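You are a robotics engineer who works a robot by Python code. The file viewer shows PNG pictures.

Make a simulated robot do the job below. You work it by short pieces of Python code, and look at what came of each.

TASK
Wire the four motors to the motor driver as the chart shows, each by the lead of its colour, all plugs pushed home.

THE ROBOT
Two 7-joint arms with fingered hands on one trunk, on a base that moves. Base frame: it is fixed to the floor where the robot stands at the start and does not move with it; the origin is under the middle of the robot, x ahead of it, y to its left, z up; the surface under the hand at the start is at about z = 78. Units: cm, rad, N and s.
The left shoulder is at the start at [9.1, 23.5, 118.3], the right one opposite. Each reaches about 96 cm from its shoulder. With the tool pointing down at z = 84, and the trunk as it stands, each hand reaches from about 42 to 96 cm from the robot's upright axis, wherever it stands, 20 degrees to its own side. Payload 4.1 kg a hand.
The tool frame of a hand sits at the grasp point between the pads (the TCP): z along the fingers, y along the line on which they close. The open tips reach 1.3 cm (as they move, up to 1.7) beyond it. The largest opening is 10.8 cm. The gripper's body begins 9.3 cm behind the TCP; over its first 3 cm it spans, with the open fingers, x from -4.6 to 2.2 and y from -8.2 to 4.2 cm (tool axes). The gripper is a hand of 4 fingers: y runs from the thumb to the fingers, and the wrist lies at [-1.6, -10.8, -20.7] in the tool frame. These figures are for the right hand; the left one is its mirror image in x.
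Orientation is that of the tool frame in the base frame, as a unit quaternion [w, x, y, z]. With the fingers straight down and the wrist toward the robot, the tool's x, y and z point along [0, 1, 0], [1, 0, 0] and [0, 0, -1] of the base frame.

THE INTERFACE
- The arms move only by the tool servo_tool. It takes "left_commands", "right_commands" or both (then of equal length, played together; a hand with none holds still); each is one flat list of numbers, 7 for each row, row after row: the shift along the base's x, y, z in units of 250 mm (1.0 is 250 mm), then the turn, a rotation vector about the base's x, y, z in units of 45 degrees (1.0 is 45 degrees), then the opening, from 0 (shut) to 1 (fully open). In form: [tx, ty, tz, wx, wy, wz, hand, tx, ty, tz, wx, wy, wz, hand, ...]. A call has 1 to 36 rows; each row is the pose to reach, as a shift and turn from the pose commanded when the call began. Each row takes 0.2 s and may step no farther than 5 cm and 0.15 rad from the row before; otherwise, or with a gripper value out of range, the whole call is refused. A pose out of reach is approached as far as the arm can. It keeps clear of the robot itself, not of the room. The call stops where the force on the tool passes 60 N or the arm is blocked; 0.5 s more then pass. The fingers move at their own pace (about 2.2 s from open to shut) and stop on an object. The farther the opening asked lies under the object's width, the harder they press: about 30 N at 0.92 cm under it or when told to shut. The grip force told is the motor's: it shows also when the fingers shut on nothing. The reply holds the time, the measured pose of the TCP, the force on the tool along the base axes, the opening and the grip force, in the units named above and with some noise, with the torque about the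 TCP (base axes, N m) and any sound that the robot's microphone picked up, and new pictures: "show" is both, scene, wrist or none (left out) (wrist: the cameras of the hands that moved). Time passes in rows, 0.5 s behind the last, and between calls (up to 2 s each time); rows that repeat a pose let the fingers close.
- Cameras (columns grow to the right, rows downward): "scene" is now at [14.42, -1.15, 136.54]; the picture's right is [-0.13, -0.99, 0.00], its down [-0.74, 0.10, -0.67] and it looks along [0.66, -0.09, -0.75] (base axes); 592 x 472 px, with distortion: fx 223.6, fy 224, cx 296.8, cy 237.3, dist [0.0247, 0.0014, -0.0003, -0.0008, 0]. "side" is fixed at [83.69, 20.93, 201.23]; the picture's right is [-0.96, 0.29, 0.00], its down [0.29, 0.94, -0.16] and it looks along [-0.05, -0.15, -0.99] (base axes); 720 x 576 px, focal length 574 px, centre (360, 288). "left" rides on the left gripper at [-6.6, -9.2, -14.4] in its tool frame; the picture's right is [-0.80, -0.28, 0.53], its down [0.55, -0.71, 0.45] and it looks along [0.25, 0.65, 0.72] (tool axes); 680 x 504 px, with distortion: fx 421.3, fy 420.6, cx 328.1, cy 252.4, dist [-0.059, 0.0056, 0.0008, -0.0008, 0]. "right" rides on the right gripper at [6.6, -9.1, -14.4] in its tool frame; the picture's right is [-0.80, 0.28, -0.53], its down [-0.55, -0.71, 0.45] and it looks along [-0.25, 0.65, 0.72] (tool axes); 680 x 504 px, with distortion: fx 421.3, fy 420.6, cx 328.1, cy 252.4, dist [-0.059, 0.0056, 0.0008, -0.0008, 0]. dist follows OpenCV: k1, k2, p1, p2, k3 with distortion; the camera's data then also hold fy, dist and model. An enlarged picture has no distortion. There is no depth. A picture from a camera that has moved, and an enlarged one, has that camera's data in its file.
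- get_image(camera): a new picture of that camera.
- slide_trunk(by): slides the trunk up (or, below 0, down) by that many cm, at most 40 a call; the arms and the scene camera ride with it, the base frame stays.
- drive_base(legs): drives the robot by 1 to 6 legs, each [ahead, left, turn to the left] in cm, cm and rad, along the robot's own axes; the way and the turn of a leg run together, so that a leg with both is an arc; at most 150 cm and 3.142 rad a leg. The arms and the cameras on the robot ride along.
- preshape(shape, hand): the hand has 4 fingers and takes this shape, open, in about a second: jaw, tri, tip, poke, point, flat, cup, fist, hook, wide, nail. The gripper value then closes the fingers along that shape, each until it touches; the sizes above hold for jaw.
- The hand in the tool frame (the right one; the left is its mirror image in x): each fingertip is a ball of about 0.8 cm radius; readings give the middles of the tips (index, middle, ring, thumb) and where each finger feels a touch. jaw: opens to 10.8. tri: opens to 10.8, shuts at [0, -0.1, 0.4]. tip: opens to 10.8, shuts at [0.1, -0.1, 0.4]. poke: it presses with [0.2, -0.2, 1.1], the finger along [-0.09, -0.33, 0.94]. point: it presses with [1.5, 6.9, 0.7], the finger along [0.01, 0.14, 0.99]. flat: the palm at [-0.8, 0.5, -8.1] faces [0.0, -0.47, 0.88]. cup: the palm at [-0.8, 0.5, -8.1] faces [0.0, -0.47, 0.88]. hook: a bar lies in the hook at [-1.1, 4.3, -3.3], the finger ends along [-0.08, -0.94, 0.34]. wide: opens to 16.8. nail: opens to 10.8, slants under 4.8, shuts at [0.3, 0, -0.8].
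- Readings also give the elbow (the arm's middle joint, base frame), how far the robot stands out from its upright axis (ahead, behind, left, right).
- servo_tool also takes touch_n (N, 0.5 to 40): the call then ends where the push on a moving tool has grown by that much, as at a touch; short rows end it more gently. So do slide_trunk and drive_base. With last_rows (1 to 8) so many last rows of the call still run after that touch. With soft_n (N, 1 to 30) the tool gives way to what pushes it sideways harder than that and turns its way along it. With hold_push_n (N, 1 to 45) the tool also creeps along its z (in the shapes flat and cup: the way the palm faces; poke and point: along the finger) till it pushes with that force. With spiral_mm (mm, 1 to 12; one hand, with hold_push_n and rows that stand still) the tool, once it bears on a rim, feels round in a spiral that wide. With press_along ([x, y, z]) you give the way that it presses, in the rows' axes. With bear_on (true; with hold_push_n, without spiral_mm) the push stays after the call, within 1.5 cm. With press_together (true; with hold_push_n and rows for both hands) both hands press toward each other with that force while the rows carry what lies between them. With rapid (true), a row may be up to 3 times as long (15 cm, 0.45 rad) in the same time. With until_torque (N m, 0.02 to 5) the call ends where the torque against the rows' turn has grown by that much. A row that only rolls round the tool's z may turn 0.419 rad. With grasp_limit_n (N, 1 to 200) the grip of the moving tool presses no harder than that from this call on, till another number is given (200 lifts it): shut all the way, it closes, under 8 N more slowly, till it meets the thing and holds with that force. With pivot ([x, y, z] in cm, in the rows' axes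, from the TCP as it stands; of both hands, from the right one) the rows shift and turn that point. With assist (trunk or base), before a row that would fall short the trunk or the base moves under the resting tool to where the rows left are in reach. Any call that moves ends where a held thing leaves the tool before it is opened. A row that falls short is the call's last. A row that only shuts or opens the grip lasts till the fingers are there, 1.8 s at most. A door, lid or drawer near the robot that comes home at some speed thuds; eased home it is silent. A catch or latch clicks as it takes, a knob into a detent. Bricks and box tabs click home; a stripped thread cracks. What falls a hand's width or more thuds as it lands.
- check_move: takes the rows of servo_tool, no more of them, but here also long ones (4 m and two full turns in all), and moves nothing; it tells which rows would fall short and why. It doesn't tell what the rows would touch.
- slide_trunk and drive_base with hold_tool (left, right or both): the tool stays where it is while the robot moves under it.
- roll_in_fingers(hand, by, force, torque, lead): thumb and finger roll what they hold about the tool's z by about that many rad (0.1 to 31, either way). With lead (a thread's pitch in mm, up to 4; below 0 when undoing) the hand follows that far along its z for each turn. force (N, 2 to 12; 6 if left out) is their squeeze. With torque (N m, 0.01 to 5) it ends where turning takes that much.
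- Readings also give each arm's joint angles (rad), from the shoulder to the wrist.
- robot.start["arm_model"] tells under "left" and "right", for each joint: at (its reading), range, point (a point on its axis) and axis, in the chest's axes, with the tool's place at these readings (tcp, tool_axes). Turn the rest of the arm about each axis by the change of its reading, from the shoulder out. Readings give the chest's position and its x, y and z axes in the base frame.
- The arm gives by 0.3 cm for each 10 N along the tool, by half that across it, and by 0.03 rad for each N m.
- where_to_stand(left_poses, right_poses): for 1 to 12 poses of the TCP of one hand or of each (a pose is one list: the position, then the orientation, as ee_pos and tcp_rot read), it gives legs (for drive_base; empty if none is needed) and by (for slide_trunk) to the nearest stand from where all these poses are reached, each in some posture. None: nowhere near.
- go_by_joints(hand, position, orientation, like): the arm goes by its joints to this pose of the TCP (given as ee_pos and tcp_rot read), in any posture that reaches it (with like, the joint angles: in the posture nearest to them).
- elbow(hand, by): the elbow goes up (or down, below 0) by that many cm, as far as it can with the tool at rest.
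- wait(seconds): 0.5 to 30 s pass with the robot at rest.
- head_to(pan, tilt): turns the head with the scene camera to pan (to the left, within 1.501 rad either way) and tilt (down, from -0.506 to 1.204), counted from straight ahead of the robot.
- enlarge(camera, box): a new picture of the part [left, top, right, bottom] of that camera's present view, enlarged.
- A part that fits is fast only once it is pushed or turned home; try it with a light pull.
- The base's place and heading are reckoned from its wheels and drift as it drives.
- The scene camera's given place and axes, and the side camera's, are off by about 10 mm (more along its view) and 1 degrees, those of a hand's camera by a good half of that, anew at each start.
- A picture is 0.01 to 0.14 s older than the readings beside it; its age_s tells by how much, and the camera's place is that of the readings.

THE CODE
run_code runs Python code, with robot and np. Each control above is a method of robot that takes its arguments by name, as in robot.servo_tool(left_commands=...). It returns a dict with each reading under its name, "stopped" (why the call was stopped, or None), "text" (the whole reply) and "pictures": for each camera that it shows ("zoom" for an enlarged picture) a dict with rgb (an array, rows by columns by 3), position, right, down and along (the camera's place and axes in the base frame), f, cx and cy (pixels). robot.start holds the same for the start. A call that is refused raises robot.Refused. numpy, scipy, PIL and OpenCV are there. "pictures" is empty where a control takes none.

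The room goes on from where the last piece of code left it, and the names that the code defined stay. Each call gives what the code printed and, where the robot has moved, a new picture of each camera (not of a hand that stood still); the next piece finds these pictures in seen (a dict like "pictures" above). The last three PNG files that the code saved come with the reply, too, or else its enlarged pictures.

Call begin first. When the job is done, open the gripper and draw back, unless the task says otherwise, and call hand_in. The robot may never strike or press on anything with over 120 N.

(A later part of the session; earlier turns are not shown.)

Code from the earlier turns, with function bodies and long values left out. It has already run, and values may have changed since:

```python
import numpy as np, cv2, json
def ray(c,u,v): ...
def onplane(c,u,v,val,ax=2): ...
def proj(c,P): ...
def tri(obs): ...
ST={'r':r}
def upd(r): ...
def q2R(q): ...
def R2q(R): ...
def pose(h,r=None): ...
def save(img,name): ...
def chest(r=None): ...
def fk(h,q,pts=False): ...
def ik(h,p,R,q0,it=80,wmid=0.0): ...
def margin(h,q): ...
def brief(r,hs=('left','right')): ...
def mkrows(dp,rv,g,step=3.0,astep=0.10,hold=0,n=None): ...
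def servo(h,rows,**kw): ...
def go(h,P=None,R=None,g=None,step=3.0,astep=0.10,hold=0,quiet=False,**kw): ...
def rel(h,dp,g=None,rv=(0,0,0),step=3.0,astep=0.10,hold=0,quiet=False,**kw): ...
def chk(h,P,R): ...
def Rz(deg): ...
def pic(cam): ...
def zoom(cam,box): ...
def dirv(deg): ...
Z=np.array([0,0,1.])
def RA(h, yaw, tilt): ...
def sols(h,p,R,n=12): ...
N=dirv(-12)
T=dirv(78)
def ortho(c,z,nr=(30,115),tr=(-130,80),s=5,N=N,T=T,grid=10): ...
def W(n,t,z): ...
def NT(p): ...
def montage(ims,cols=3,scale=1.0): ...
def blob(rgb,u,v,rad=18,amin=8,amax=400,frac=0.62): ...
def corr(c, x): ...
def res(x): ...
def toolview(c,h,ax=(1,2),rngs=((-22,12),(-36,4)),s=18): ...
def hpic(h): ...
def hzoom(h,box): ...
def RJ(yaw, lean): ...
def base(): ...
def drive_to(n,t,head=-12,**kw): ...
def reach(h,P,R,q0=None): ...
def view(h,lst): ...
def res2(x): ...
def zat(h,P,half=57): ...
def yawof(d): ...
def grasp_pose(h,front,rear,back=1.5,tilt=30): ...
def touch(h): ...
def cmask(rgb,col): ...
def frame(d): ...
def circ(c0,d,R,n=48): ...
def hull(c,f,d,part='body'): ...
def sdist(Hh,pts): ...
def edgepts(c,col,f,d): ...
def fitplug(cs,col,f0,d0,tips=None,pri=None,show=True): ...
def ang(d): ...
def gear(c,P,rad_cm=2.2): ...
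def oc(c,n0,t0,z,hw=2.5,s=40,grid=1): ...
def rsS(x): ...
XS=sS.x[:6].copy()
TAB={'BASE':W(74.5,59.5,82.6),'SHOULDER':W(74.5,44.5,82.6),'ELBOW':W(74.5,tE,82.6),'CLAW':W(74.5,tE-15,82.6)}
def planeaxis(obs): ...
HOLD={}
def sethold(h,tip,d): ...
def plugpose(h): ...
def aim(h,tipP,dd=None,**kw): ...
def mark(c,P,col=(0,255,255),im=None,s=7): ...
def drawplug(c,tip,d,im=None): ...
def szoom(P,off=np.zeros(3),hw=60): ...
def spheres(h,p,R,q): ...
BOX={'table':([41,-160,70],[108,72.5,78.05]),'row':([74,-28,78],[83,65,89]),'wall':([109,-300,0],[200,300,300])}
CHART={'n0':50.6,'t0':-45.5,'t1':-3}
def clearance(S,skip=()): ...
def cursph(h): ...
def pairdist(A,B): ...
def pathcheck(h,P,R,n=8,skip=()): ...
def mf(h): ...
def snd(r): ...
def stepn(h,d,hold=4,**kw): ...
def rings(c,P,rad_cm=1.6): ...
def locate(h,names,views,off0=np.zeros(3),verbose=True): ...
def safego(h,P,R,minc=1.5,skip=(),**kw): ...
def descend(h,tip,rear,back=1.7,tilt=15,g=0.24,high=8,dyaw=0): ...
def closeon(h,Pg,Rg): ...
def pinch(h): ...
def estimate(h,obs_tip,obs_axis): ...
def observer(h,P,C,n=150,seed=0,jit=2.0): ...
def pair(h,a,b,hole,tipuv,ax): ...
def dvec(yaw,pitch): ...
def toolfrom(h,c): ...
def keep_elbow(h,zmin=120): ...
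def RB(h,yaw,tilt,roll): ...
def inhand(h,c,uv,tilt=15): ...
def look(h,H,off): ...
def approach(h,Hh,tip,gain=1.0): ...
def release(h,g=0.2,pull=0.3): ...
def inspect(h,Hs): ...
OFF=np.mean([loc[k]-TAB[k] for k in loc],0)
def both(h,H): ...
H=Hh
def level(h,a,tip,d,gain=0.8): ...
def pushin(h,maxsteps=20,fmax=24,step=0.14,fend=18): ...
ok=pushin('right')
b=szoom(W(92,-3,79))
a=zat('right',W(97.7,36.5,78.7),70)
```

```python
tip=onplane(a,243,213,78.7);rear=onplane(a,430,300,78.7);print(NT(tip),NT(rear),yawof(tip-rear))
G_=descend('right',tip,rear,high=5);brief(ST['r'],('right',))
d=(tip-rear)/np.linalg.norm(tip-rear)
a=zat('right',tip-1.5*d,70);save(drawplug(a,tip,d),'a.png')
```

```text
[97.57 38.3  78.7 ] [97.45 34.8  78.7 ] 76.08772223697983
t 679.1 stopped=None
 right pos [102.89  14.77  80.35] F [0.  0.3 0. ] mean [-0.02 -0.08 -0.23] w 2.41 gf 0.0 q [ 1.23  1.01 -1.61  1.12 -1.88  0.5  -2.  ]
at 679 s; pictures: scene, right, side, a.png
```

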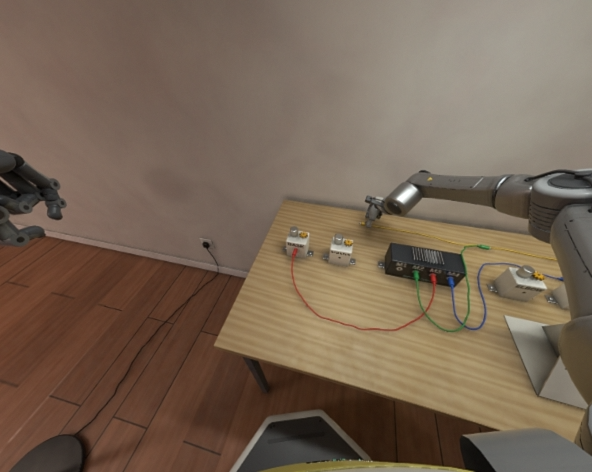

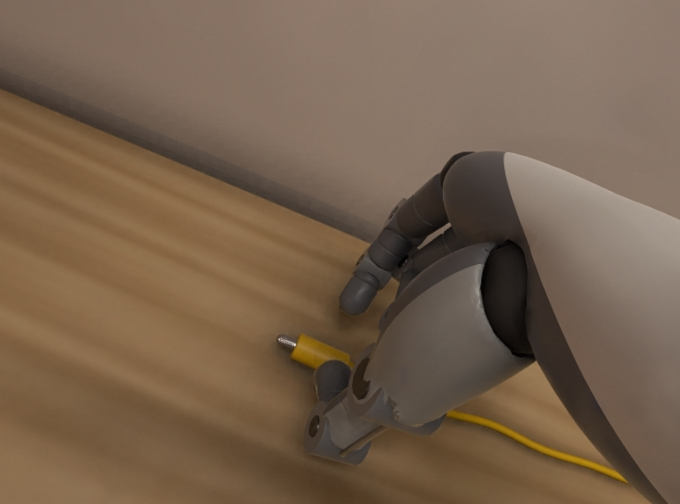

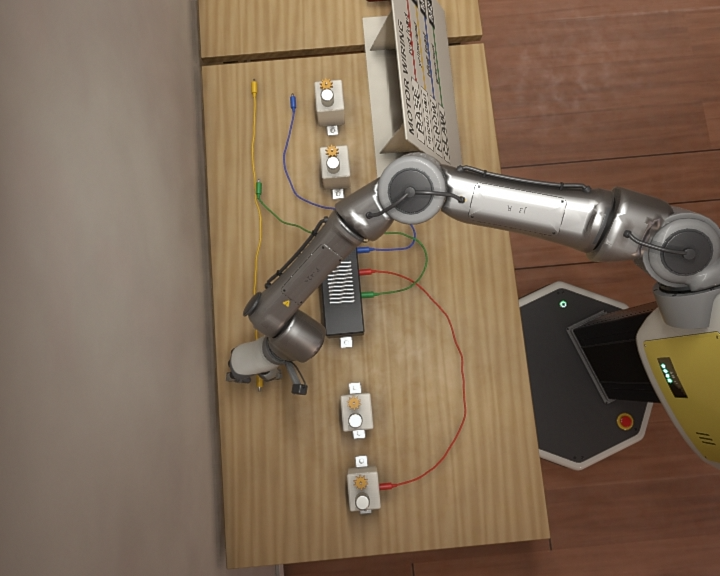

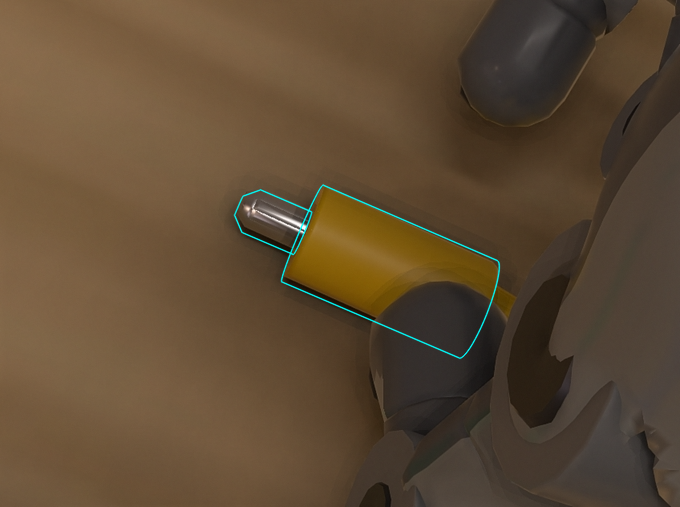

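```python
Pg,Rg=G_
ok=closeon('right',Pg,Rg)
if ok:
    r=rel('right',[0,0,0],g=0.0,hold=6,grasp_limit_n=25)
    b=zat('right',pose('right')[0]+0.8*d,55);save(b['rgb'],'a.png');bG=b
    r=go('right',W(98,56,86),None,step=1.0,quiet=True)
    if not r['stopped']: r=safego('right',W(97,62,104),None,step=1.0,minc=1)
```

```text
t 682.5 stopped=stopped in row 9 (right hand): the force on the tool changed by as much as was asked; the commanded pose now lies on the row's line, as far along as the tool got
 right pos [102.73  14.75  78.15] F [-0.2 -0.3 -0.4] w 2.56 gf 0.0 q [ 1.2   0.98 -1.61  1.07 -1.89  0.47 -2.  ]
  > right_touch: [[-0.18, 1.75, 0.05], -, -, -]
  > stopped in row 9 (right hand): the force on the tool changed by as much as was asked; the commanded pose now lies on the row's line, as far along as the tool got
  err 0.55 cm 0.006 rad
[-0.07  0.04  0.04] ['right_fingertips: [[0.19, 2.19, -0.67], [-1.01, -0.46, -5.09], [-2.72, -0.77, -5.97], [0.0, -2.1, -0.96]]', 'right_touch: [[-0.18, 1.75, 0.05], -, -, -]']
t 686.0 stopped=None
 right pos [102.88  14.74  77.95] F [0.9 0.5 3.9] mean [ 0.25 -0.26  2.87] w 0.95 gf 5.6 q [ 1.2   0.97 -1.61  1.07 -1.89  0.47 -2.  ]
  > right_touch: [[0.03, 0.82, -0.47], -, -, [0.14, -0.44, -0.7]]
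t 687.1 stopped=None
 right pos [102.73  14.85  80.16] F [ 0.6 -0.8  0.4] mean [-0.04 -0.18 -0.02] w 0.96 gf 2.8 q [ 1.23  1.   -1.6   1.11 -1.88  0.51 -2.  ]
  > right_touch: [[0.31, 0.76, -0.75], -, -, [0.13, -0.65, -0.82]]
t 689.0 stopped=None
 right pos [102.72  14.86  80.14] F [ 0.  -0.3  0.6] mean [ 0.07 -0.12 -0.08] w 0.89 gf 11.1 q [ 1.22  1.   -1.6   1.11 -1.88  0.51 -2.  ]
  > right_touch: [[0.14, 0.72, -0.77], -, -, [0.24, -0.48, -0.84]]
t 698.1 stopped=None
 right pos [107.81  40.51 104.15] F [0.2 0.  0.1] w 0.87 gf 11.3 q [ 1.64  0.64 -1.48  0.87 -1.77  0.99 -1.99]
  > right_touch: [[0.2, 0.72, -0.72], -, -, [0.18, -0.51, -0.81]]
  err 0.16 cm 0.002 rad
at 698 s; pictures: scene, right, side, a.png
```

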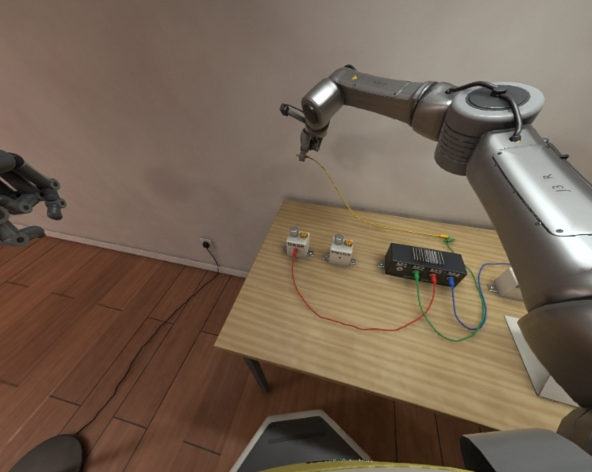

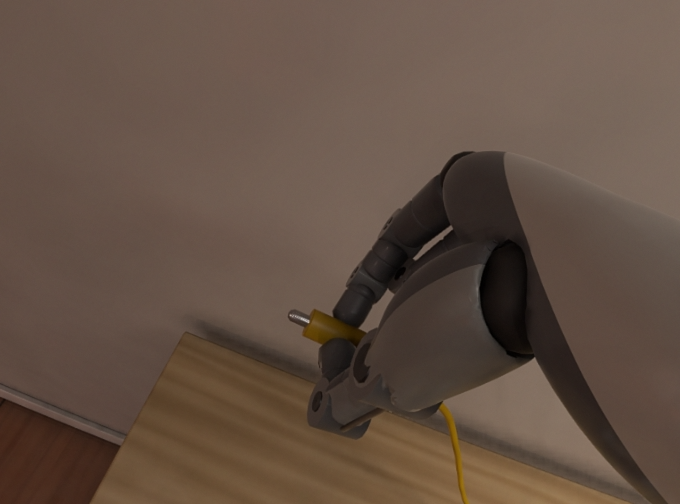

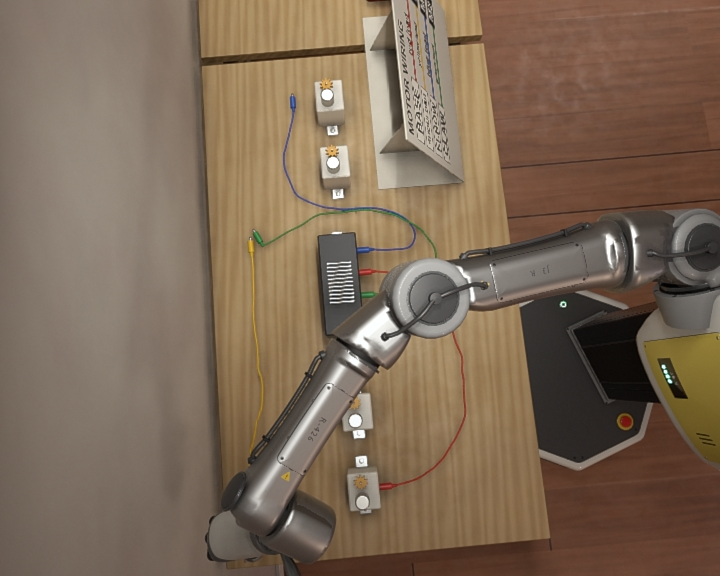

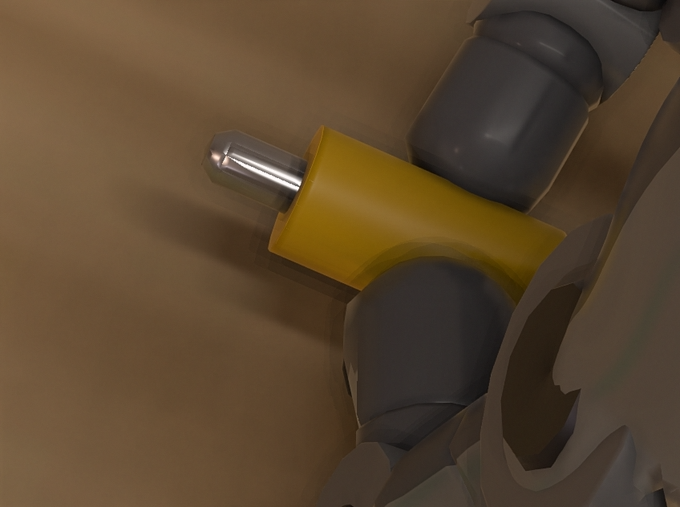

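```python
r=safego('right',W(95,64,116),None,step=1.0,minc=1,quiet=True)
r=safego('right',W(80,48,114),RA('right',62,15),step=1.2,astep=0.05,quiet=True)
r=drive_to(7,60,head=-12,hold_tool='right');brief(r,('right',))
print(NT(np.array(r['left_elbow'])),NT(pose('left')[0]))
```

```text
base [ 7.16 60.18  0.  ] -12.146705256773451 None
t 714.7 stopped=None
 right pos [ 88.32  30.38 114.13] F [-0.3  0.   0.8] w 0.82 gf 10.7 q [ 1.78  1.   -1.45  1.47 -1.74  1.14 -1.84]
  > right_touch: [[0.15, 0.65, -0.71], -, -, [0.22, -0.57, -0.68]]
[ 14.05 119.53 134.96] [ 49.26  93.27 117.8 ]
at 715 s; pictures: scene, right, left, side
```

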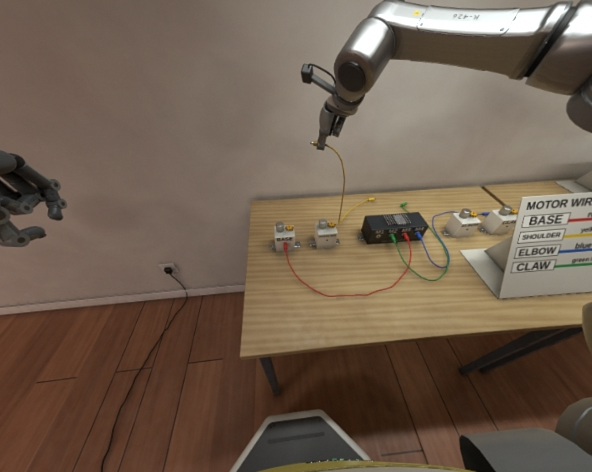

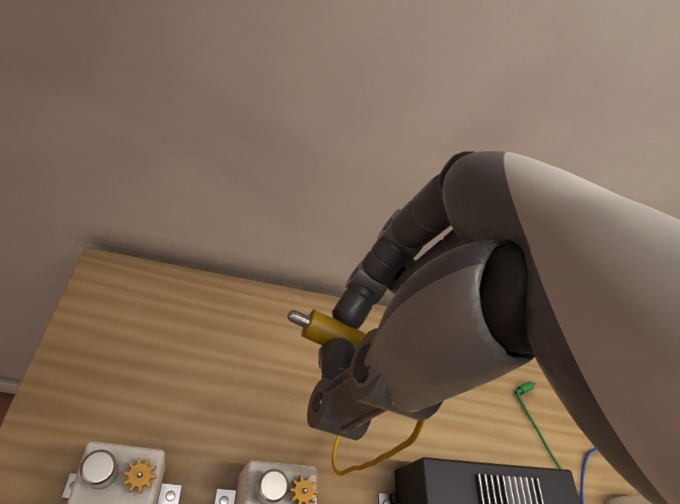

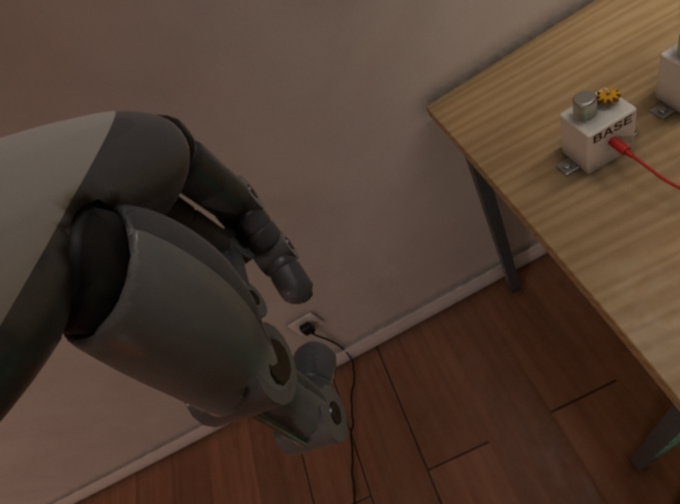

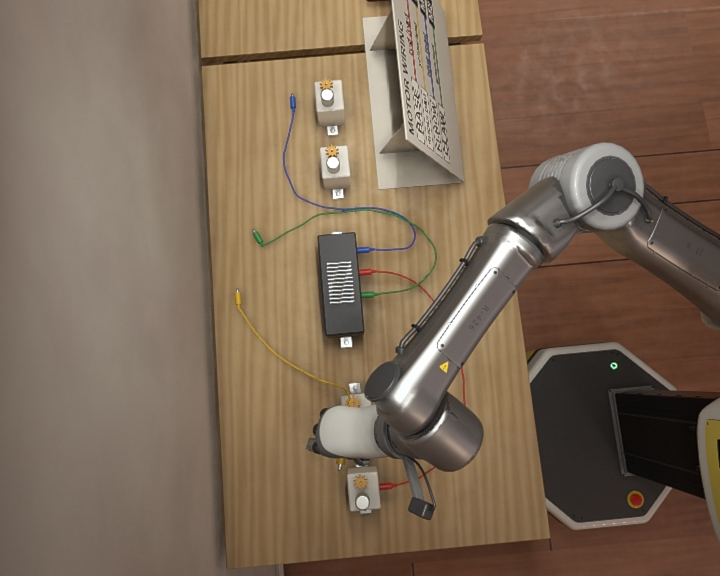

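```python
for (n,t,z,yaw) in [(68,42,110,55),(55,38,106,40),(52,41,96,25)]:
    r=safego('right',W(n,t,z),RA('right',yaw,15),step=1.2,astep=0.05,quiet=True,minc=2)
    print(NT(np.array(r['right_elbow'])),np.array(r['right_joint angles']),r['right_gripper_width'],r['right_grip_force'])
```

```text
[ 40.86  10.14 134.63] [ 1.76  1.26 -1.47  1.97 -1.87  1.23 -1.47] 0.82 11.4
[ 36.84   7.7  135.64] [ 1.78  1.38 -1.51  2.42 -1.95  1.49 -0.93] 0.82 10.9
[ 47.94  16.25 128.67] [ 1.61  1.   -1.59  2.45 -2.08  1.76 -0.34] 0.82 11.2
at 724 s; pictures: scene, right, side
```

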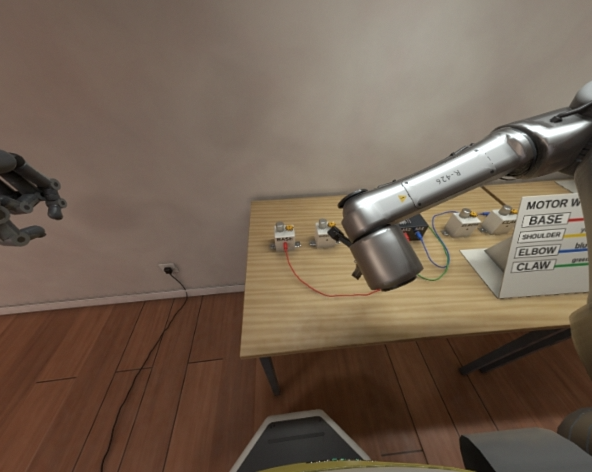

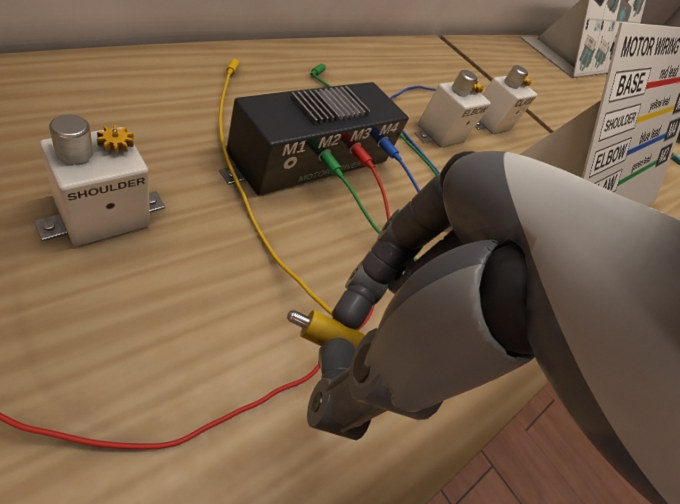

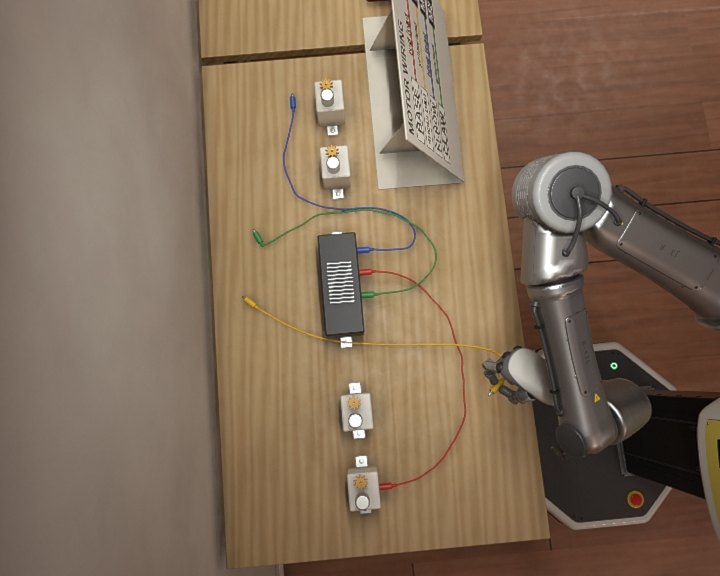

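```python
r=safego('right',W(54,46,110),RA('right',30,15),step=1.2,astep=0.05,quiet=True,minc=2)
DV=[]
for (n,t,z,yaw) in [(57,44,94,35),(61,44.5,87,8),(63,44.5,85,-12)]:
    r=safego('right',W(n,t,z),RA('right',yaw,15),step=1.0,astep=0.05,quiet=True,hold=3);DV.append(hpic('right'))
keep_elbow('right')
loc,obs=locate('right',['SHOULDER'],DV,OFF)
HOLD['right']=inhand('right',bG,(207,153))
H=loc['SHOULDER'];OFF=H-TAB['SHOULDER']
r=aim('right',H-5*N,N,step=0.7,astep=0.03,hold=3,touch_n=4)
a,b=look('right',H,OFF)
```

```text
elbow [ 52.72  24.71 117.62] [ 1.39  0.67 -1.56  1.76 -2.04  1.85 -0.1 ]
SHOULDER [74.87 43.96 82.33] off [ 0.37 -0.54 -0.27] [0.06 0.04 0.02]
tip in tool [2.6  0.1  0.06] pinch [ 0.12  0.07 -0.6 ] dist 2.57 d [0.97 0.01 0.26]
t 742.6 stopped=None
 right pos [74.87 28.99 81.81] F [ 0.3  0.5 -0.1] mean [-0.15 -0.09 -0.12] w 0.77 gf 11.0 q [ 1.4   0.63 -1.64  1.58 -2.05  1.72 -0.18]
  > right_touch: [[0.36, 0.7, -0.61], -, -, [0.07, -0.47, -0.68]]
  err 0.20 cm 0.008 rad
model tip-hole [-4.95 -0.15  0.07] (yaw -12.3 pitch 0.2)
at 743 s; pictures: scene, right, side, a.png
```

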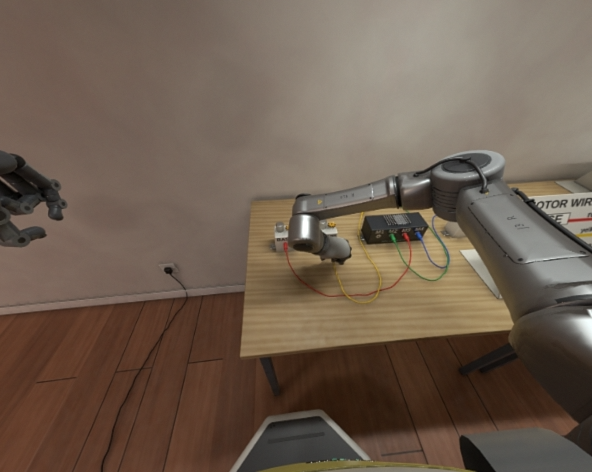

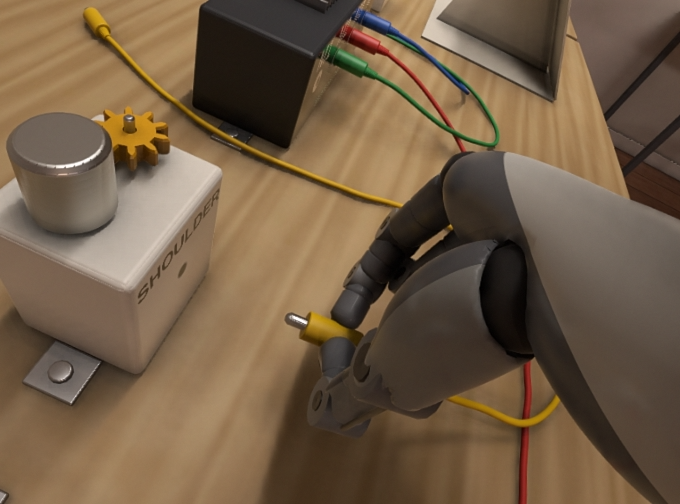

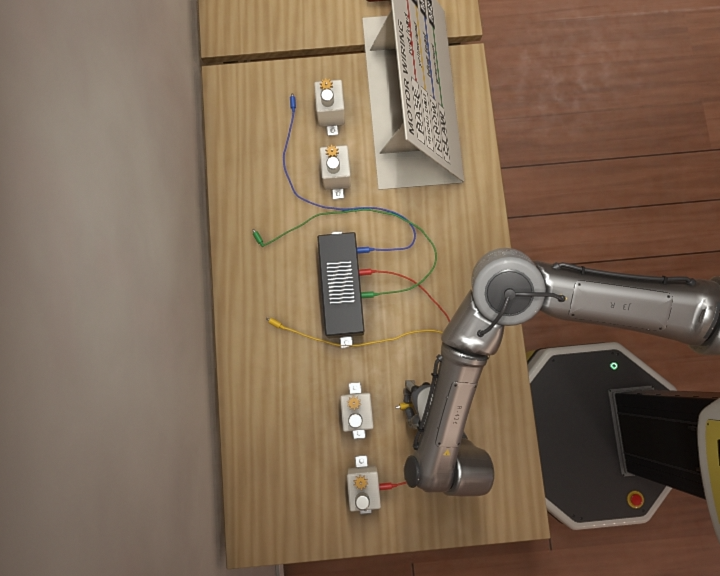

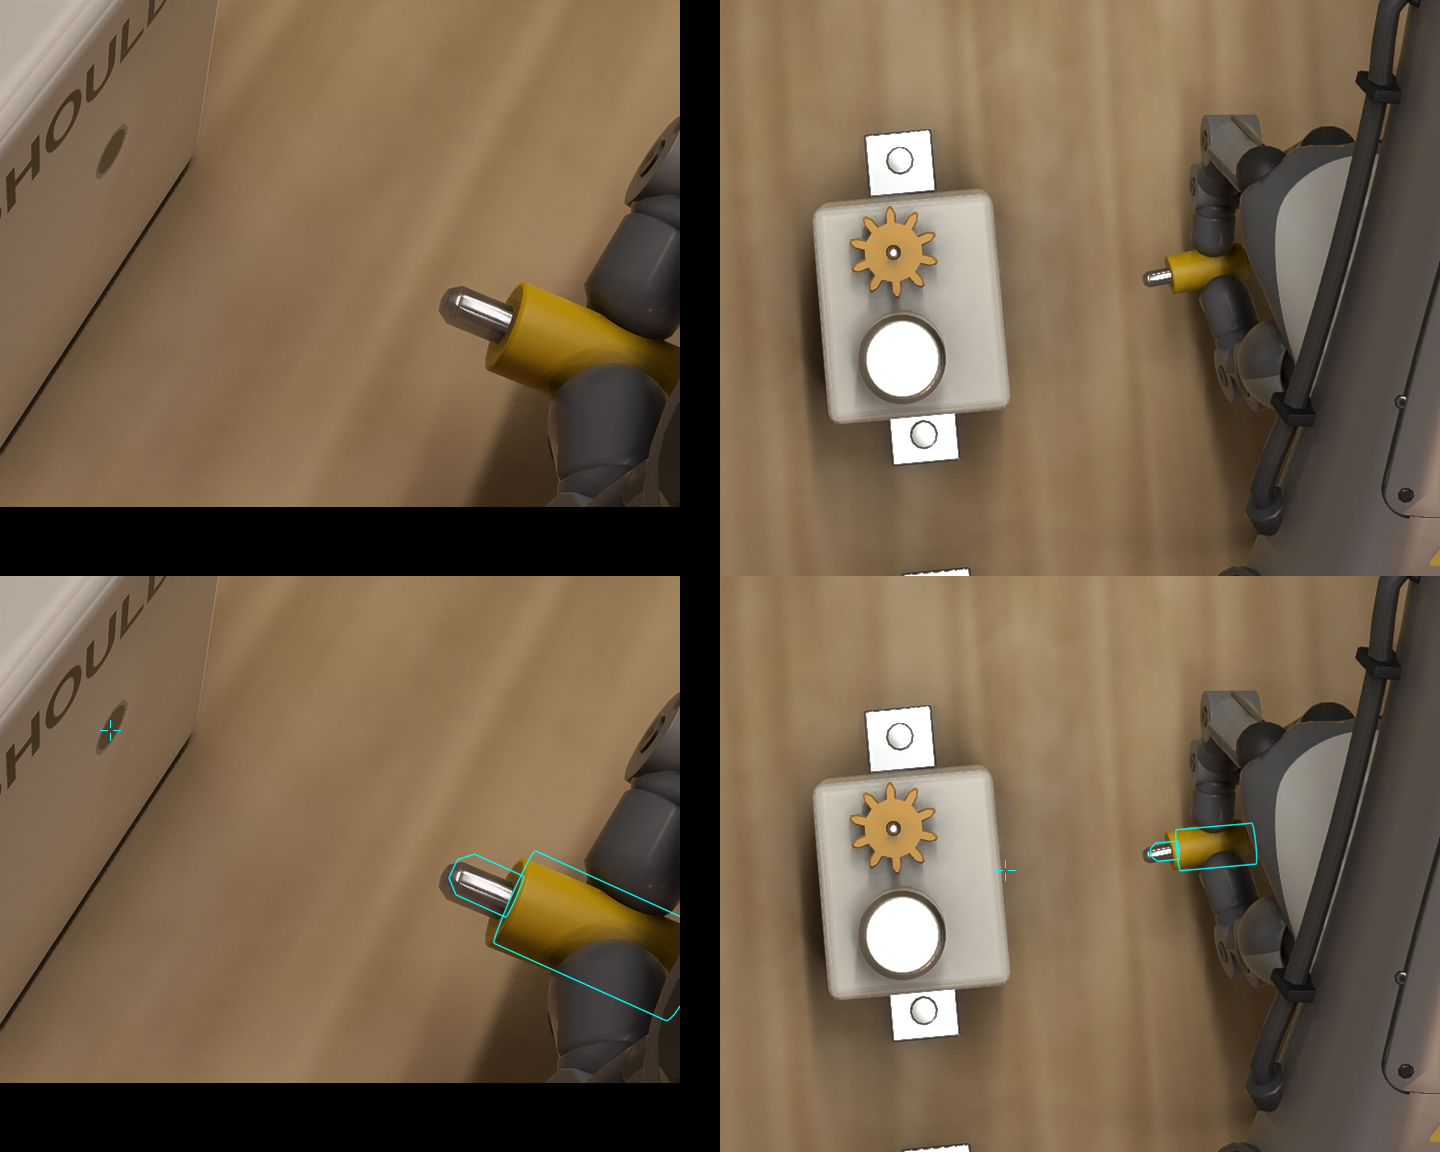

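```python
import inspect as _insp
print(BOX,CHART,XS,OFF,NT(H),HOLD)
```

```text
{'table': ([41, -160, 70], [108, 72.5, 78.05]), 'row': ([74, -28, 78], [83, 65, 89]), 'wall': ([107, -300, 0], [200, 300, 300])} {'n0': 50.6, 't0': -45.5, 't1': -3} [ 0.56 -0.11  0.23 -0.01  0.    0.  ] [ 0.25 -0.6  -0.27] [74.87 43.96 82.33] {'right': (array([2.6 , 0.1 , 0.06]), array([0.97, 0.01, 0.26])), 'left': (array([-2.8 , -0.15,  0.09]), array([-0.95, -0.08,  0.29]))}
at 743 s; pictures: none, as the robot has not moved
```

```python
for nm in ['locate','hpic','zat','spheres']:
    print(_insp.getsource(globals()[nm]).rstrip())
a,b=look('right',H,OFF)
print(a['rgb'].shape,b['rgb'].shape, proj(b,H))
```

```text
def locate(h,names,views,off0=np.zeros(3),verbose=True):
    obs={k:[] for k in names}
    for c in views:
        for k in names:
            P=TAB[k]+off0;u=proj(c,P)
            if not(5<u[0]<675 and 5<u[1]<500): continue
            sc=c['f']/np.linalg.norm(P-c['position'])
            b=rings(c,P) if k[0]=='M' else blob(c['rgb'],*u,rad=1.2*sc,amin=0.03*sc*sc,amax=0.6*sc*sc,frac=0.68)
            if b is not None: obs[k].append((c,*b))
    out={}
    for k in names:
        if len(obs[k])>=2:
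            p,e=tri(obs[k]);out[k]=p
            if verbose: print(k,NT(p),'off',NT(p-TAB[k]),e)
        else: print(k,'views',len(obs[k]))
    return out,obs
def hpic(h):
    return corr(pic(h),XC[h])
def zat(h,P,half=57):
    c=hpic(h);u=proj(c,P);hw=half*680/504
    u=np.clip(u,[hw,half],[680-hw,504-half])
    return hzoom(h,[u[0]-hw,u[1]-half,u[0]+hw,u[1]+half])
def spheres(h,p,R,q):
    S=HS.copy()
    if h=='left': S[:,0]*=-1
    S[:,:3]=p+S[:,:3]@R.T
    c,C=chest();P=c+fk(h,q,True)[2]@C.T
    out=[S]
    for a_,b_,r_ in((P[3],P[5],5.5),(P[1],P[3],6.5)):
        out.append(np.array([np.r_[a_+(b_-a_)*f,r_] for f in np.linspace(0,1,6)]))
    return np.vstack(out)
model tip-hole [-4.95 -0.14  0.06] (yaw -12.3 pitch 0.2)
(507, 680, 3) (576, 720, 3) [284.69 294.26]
at 746 s; pictures: scene, side, a.png
```

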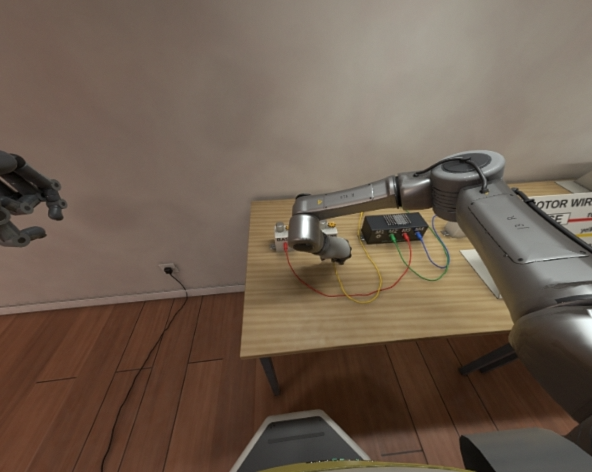

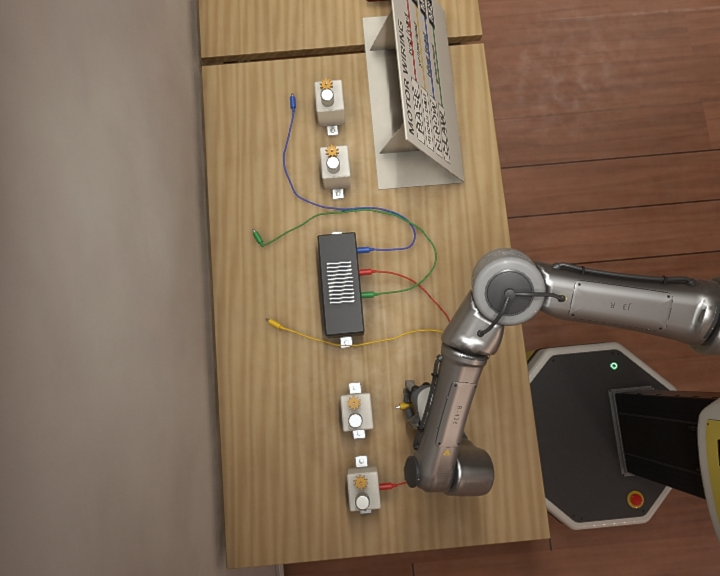

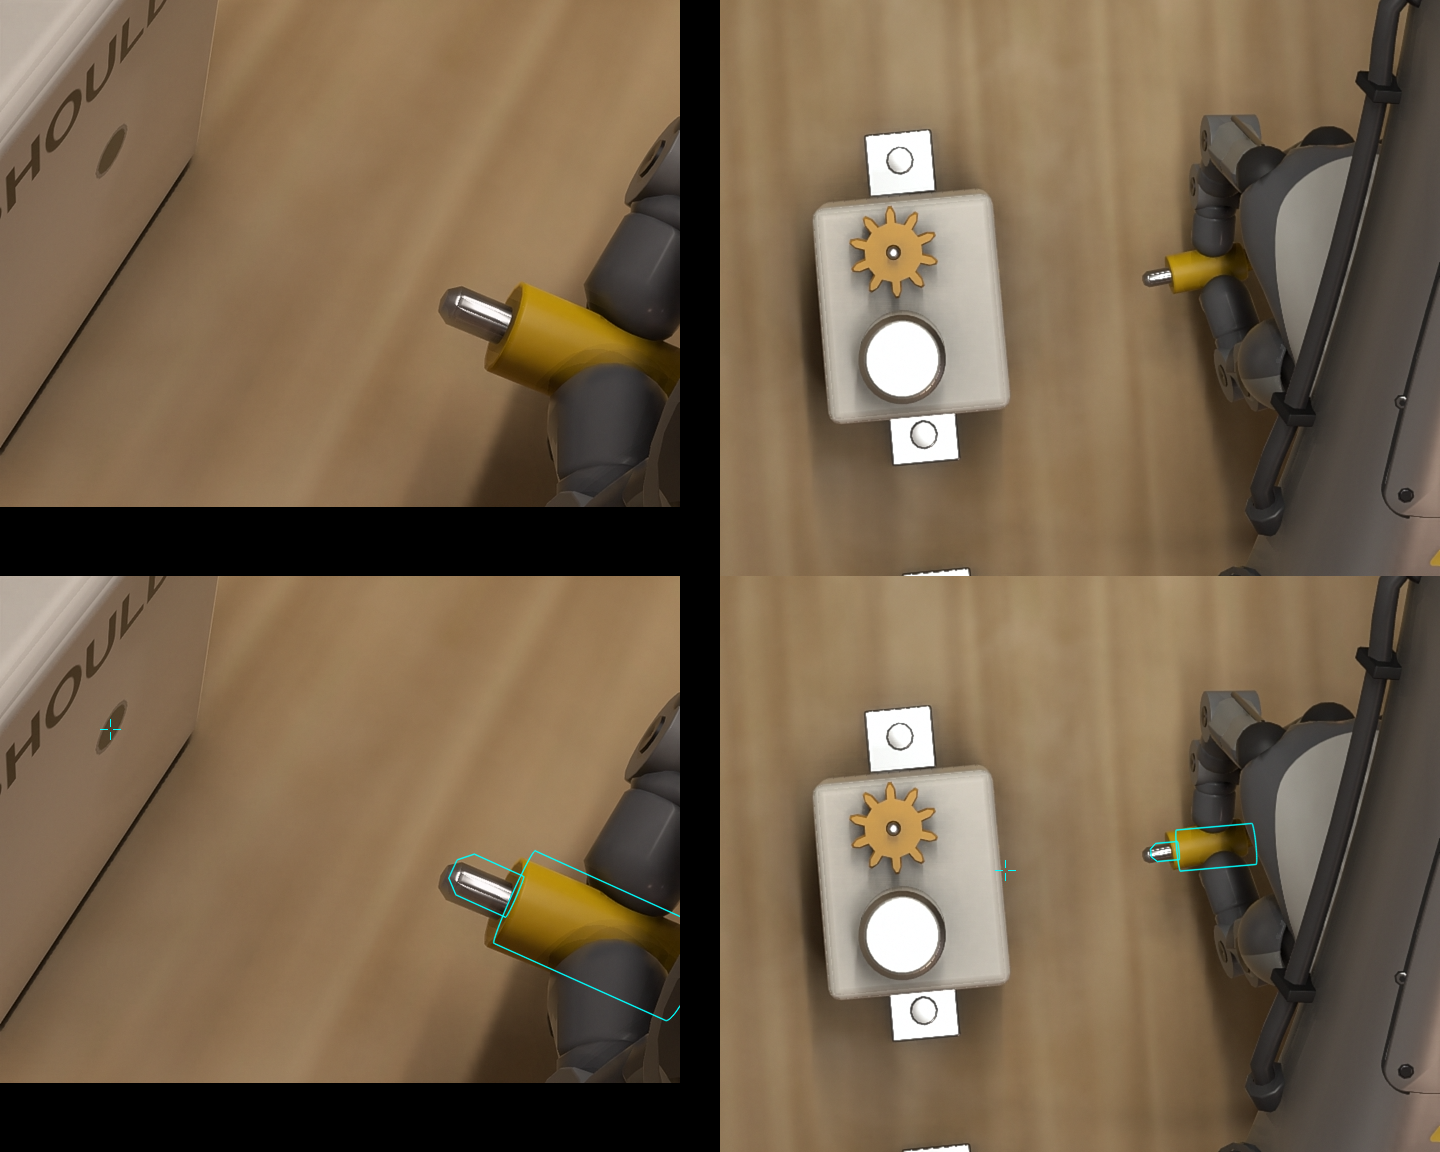

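```python
ub=proj(b,H)
Hh,tip,d=pair('right',a,b,[(111,152),tuple(ub)],[(443,302),(423,280)],[((443,302),(600,362)),((423,280),(525,262))])
```

```text
hole [74.87 43.96 82.36] [0. 0.] tip [70.09 43.91 82.22] [0.1 0.1] tip-hole [-4.79 -0.04 -0.15] tool [2.89 0.02 0.36] (yaw -7.5 pitch 1.8)
pinch [ 0.17  0.11 -0.54] dist 2.87 (yaw -9.9 pitch -3.3)
at 746 s; pictures: none, as the robot has not moved
```

```python
p,R=toolfrom('right',a)
dd=dirv(-8.3)
HOLD['right']=(R.T@(tip-p),R.T@dd)
r=aim('right',H-2.5*N,N,step=0.7,astep=0.03,hold=3,touch_n=4)
a,b=look('right',H,OFF)
```

```text
t 748.3 stopped=None
 right pos [77.4  28.6  81.78] F [0.4 0.5 0.1] mean [-0.07  0.15 -0.36] w 0.77 gf 11.7 q [ 1.4   0.59 -1.63  1.46 -2.03  1.72 -0.22]
  > right_touch: [[0.18, 0.63, -0.56], -, -, [0.0, -0.46, -0.55]]
  err 0.15 cm 0.004 rad
model tip-hole [-2.34  0.06  0.14] (yaw -12.0 pitch -0.3)
at 749 s; pictures: scene, right, side, a.png
```

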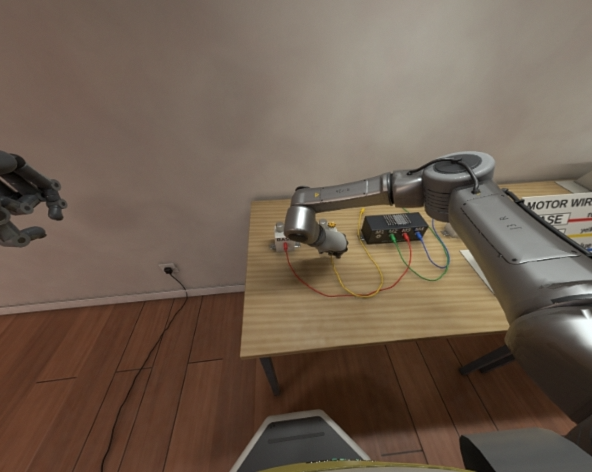

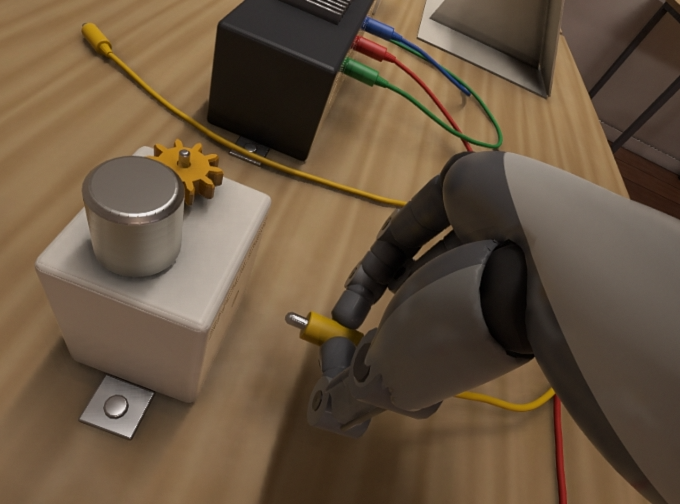

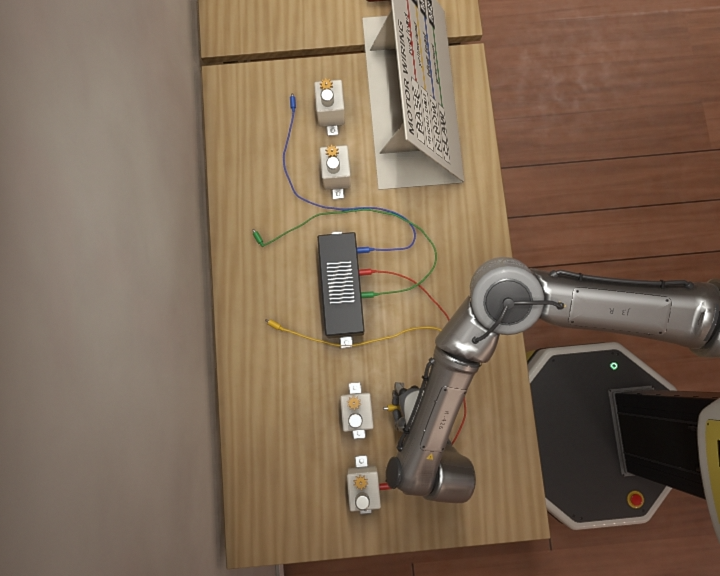

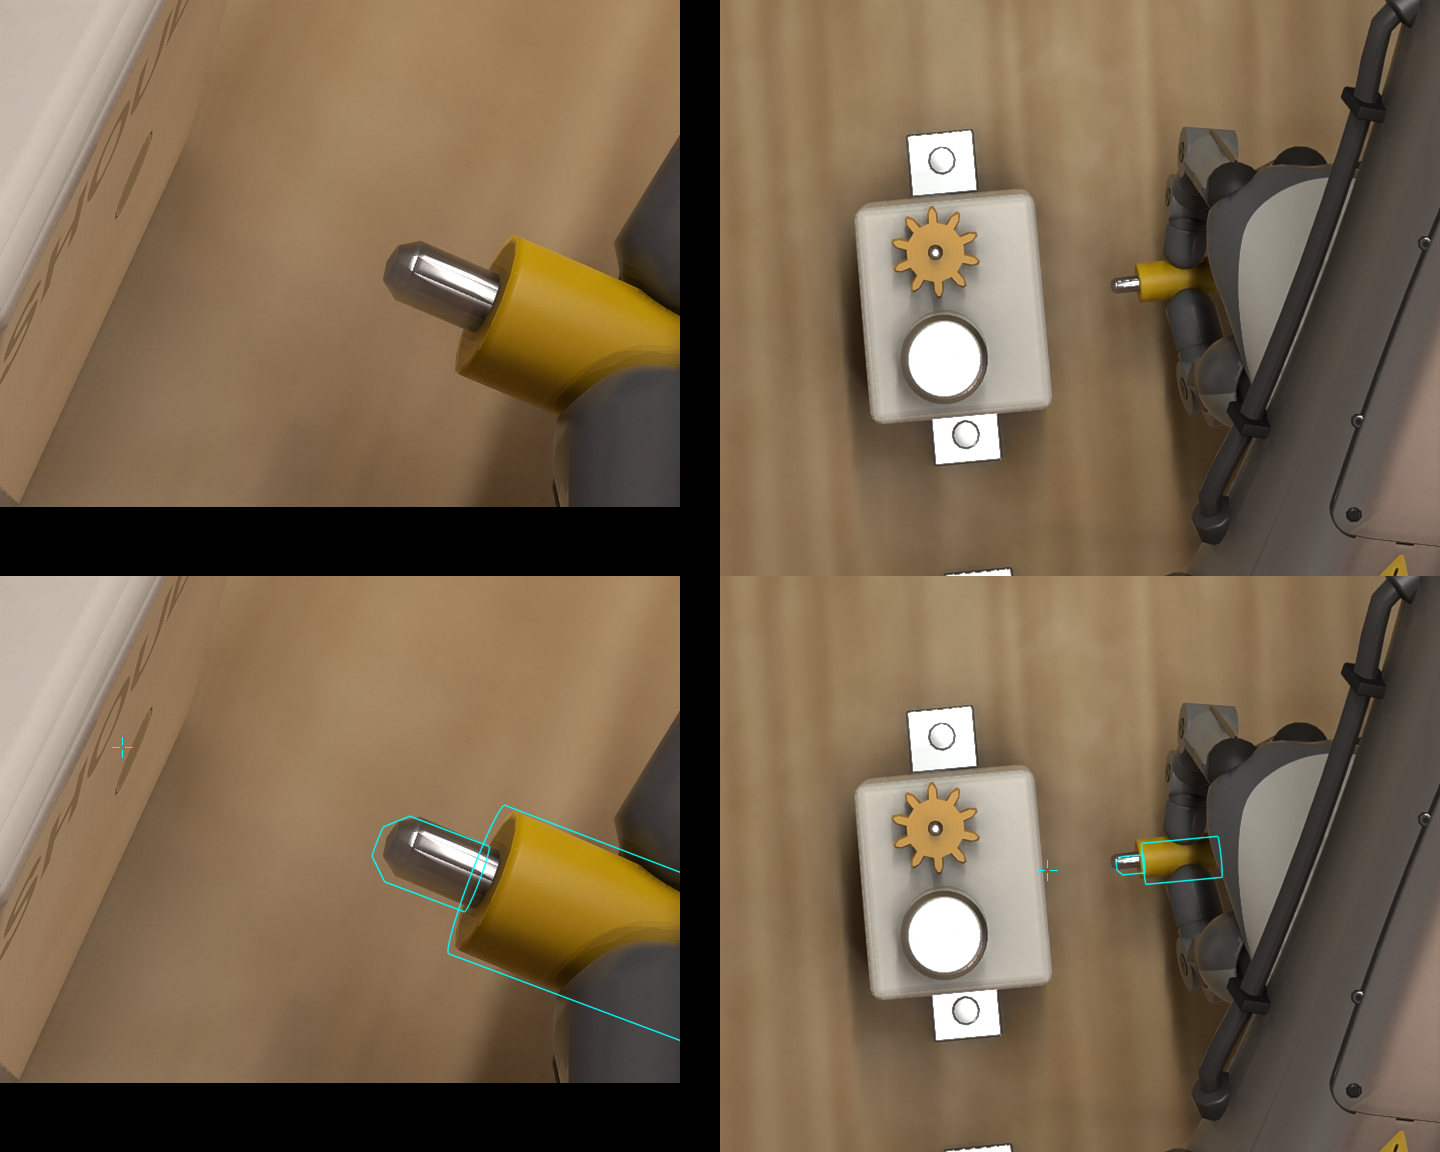

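```python
ub=proj(b,H)
Hh,tip,d=pair('right',a,b,[(134,174),tuple(ub)],[(386,271),(392,286)],[((386,271),(600,345)),((392,286),(470,280))])
r=approach('right',Hh,tip)
print(NT(pose('right')[0]))
a,b=look('right',H,OFF)
```

```text
hole [74.82 43.95 82.32] [0.05 0.05] tip [72.54 43.9  82.23] [0.12 0.12] tip-hole [-2.28 -0.06 -0.09] tool [2.8 0.  0.3] (yaw -12.6 pitch -4.4)
pinch [ 0.15  0.07 -0.49] dist 2.78 (yaw -14.0 pitch -1.4)
t 751.0 stopped=None
 right pos [79.02 28.26 81.91] F [0.  0.2 0.3] mean [-0.11  0.18 -0.39] w 0.77 gf 11.2 q [ 1.41  0.58 -1.63  1.39 -2.03  1.7  -0.27]
  > right_touch: [[0.16, 0.73, -0.62], -, -, [0.08, -0.5, -0.47]]
t 753.8 stopped=stopped in row 10 (right hand): the force on the tool changed by as much as was asked; the commanded pose now lies on the row's line, as far along as the tool got
 right pos [79.79 28.01 82.02] F [-4.8 -3.  -0.3] w 0.61 gf 19.7 q [ 1.41  0.57 -1.62  1.36 -2.03  1.7  -0.29]
  > right_touch: [[1.07, 0.61, -0.33], -, -, [0.64, -0.52, -0.18]]
  > stopped in row 10 (right hand): the force on the tool changed by as much as was asked; the commanded pose now lies on the row's line, as far along as the tool got
[72.22 43.99 82.02]
model tip-hole [0.24 0.24 0.21] (yaw -11.8 pitch -0.1)
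at 754 s; pictures: scene, right, side, a.png
```

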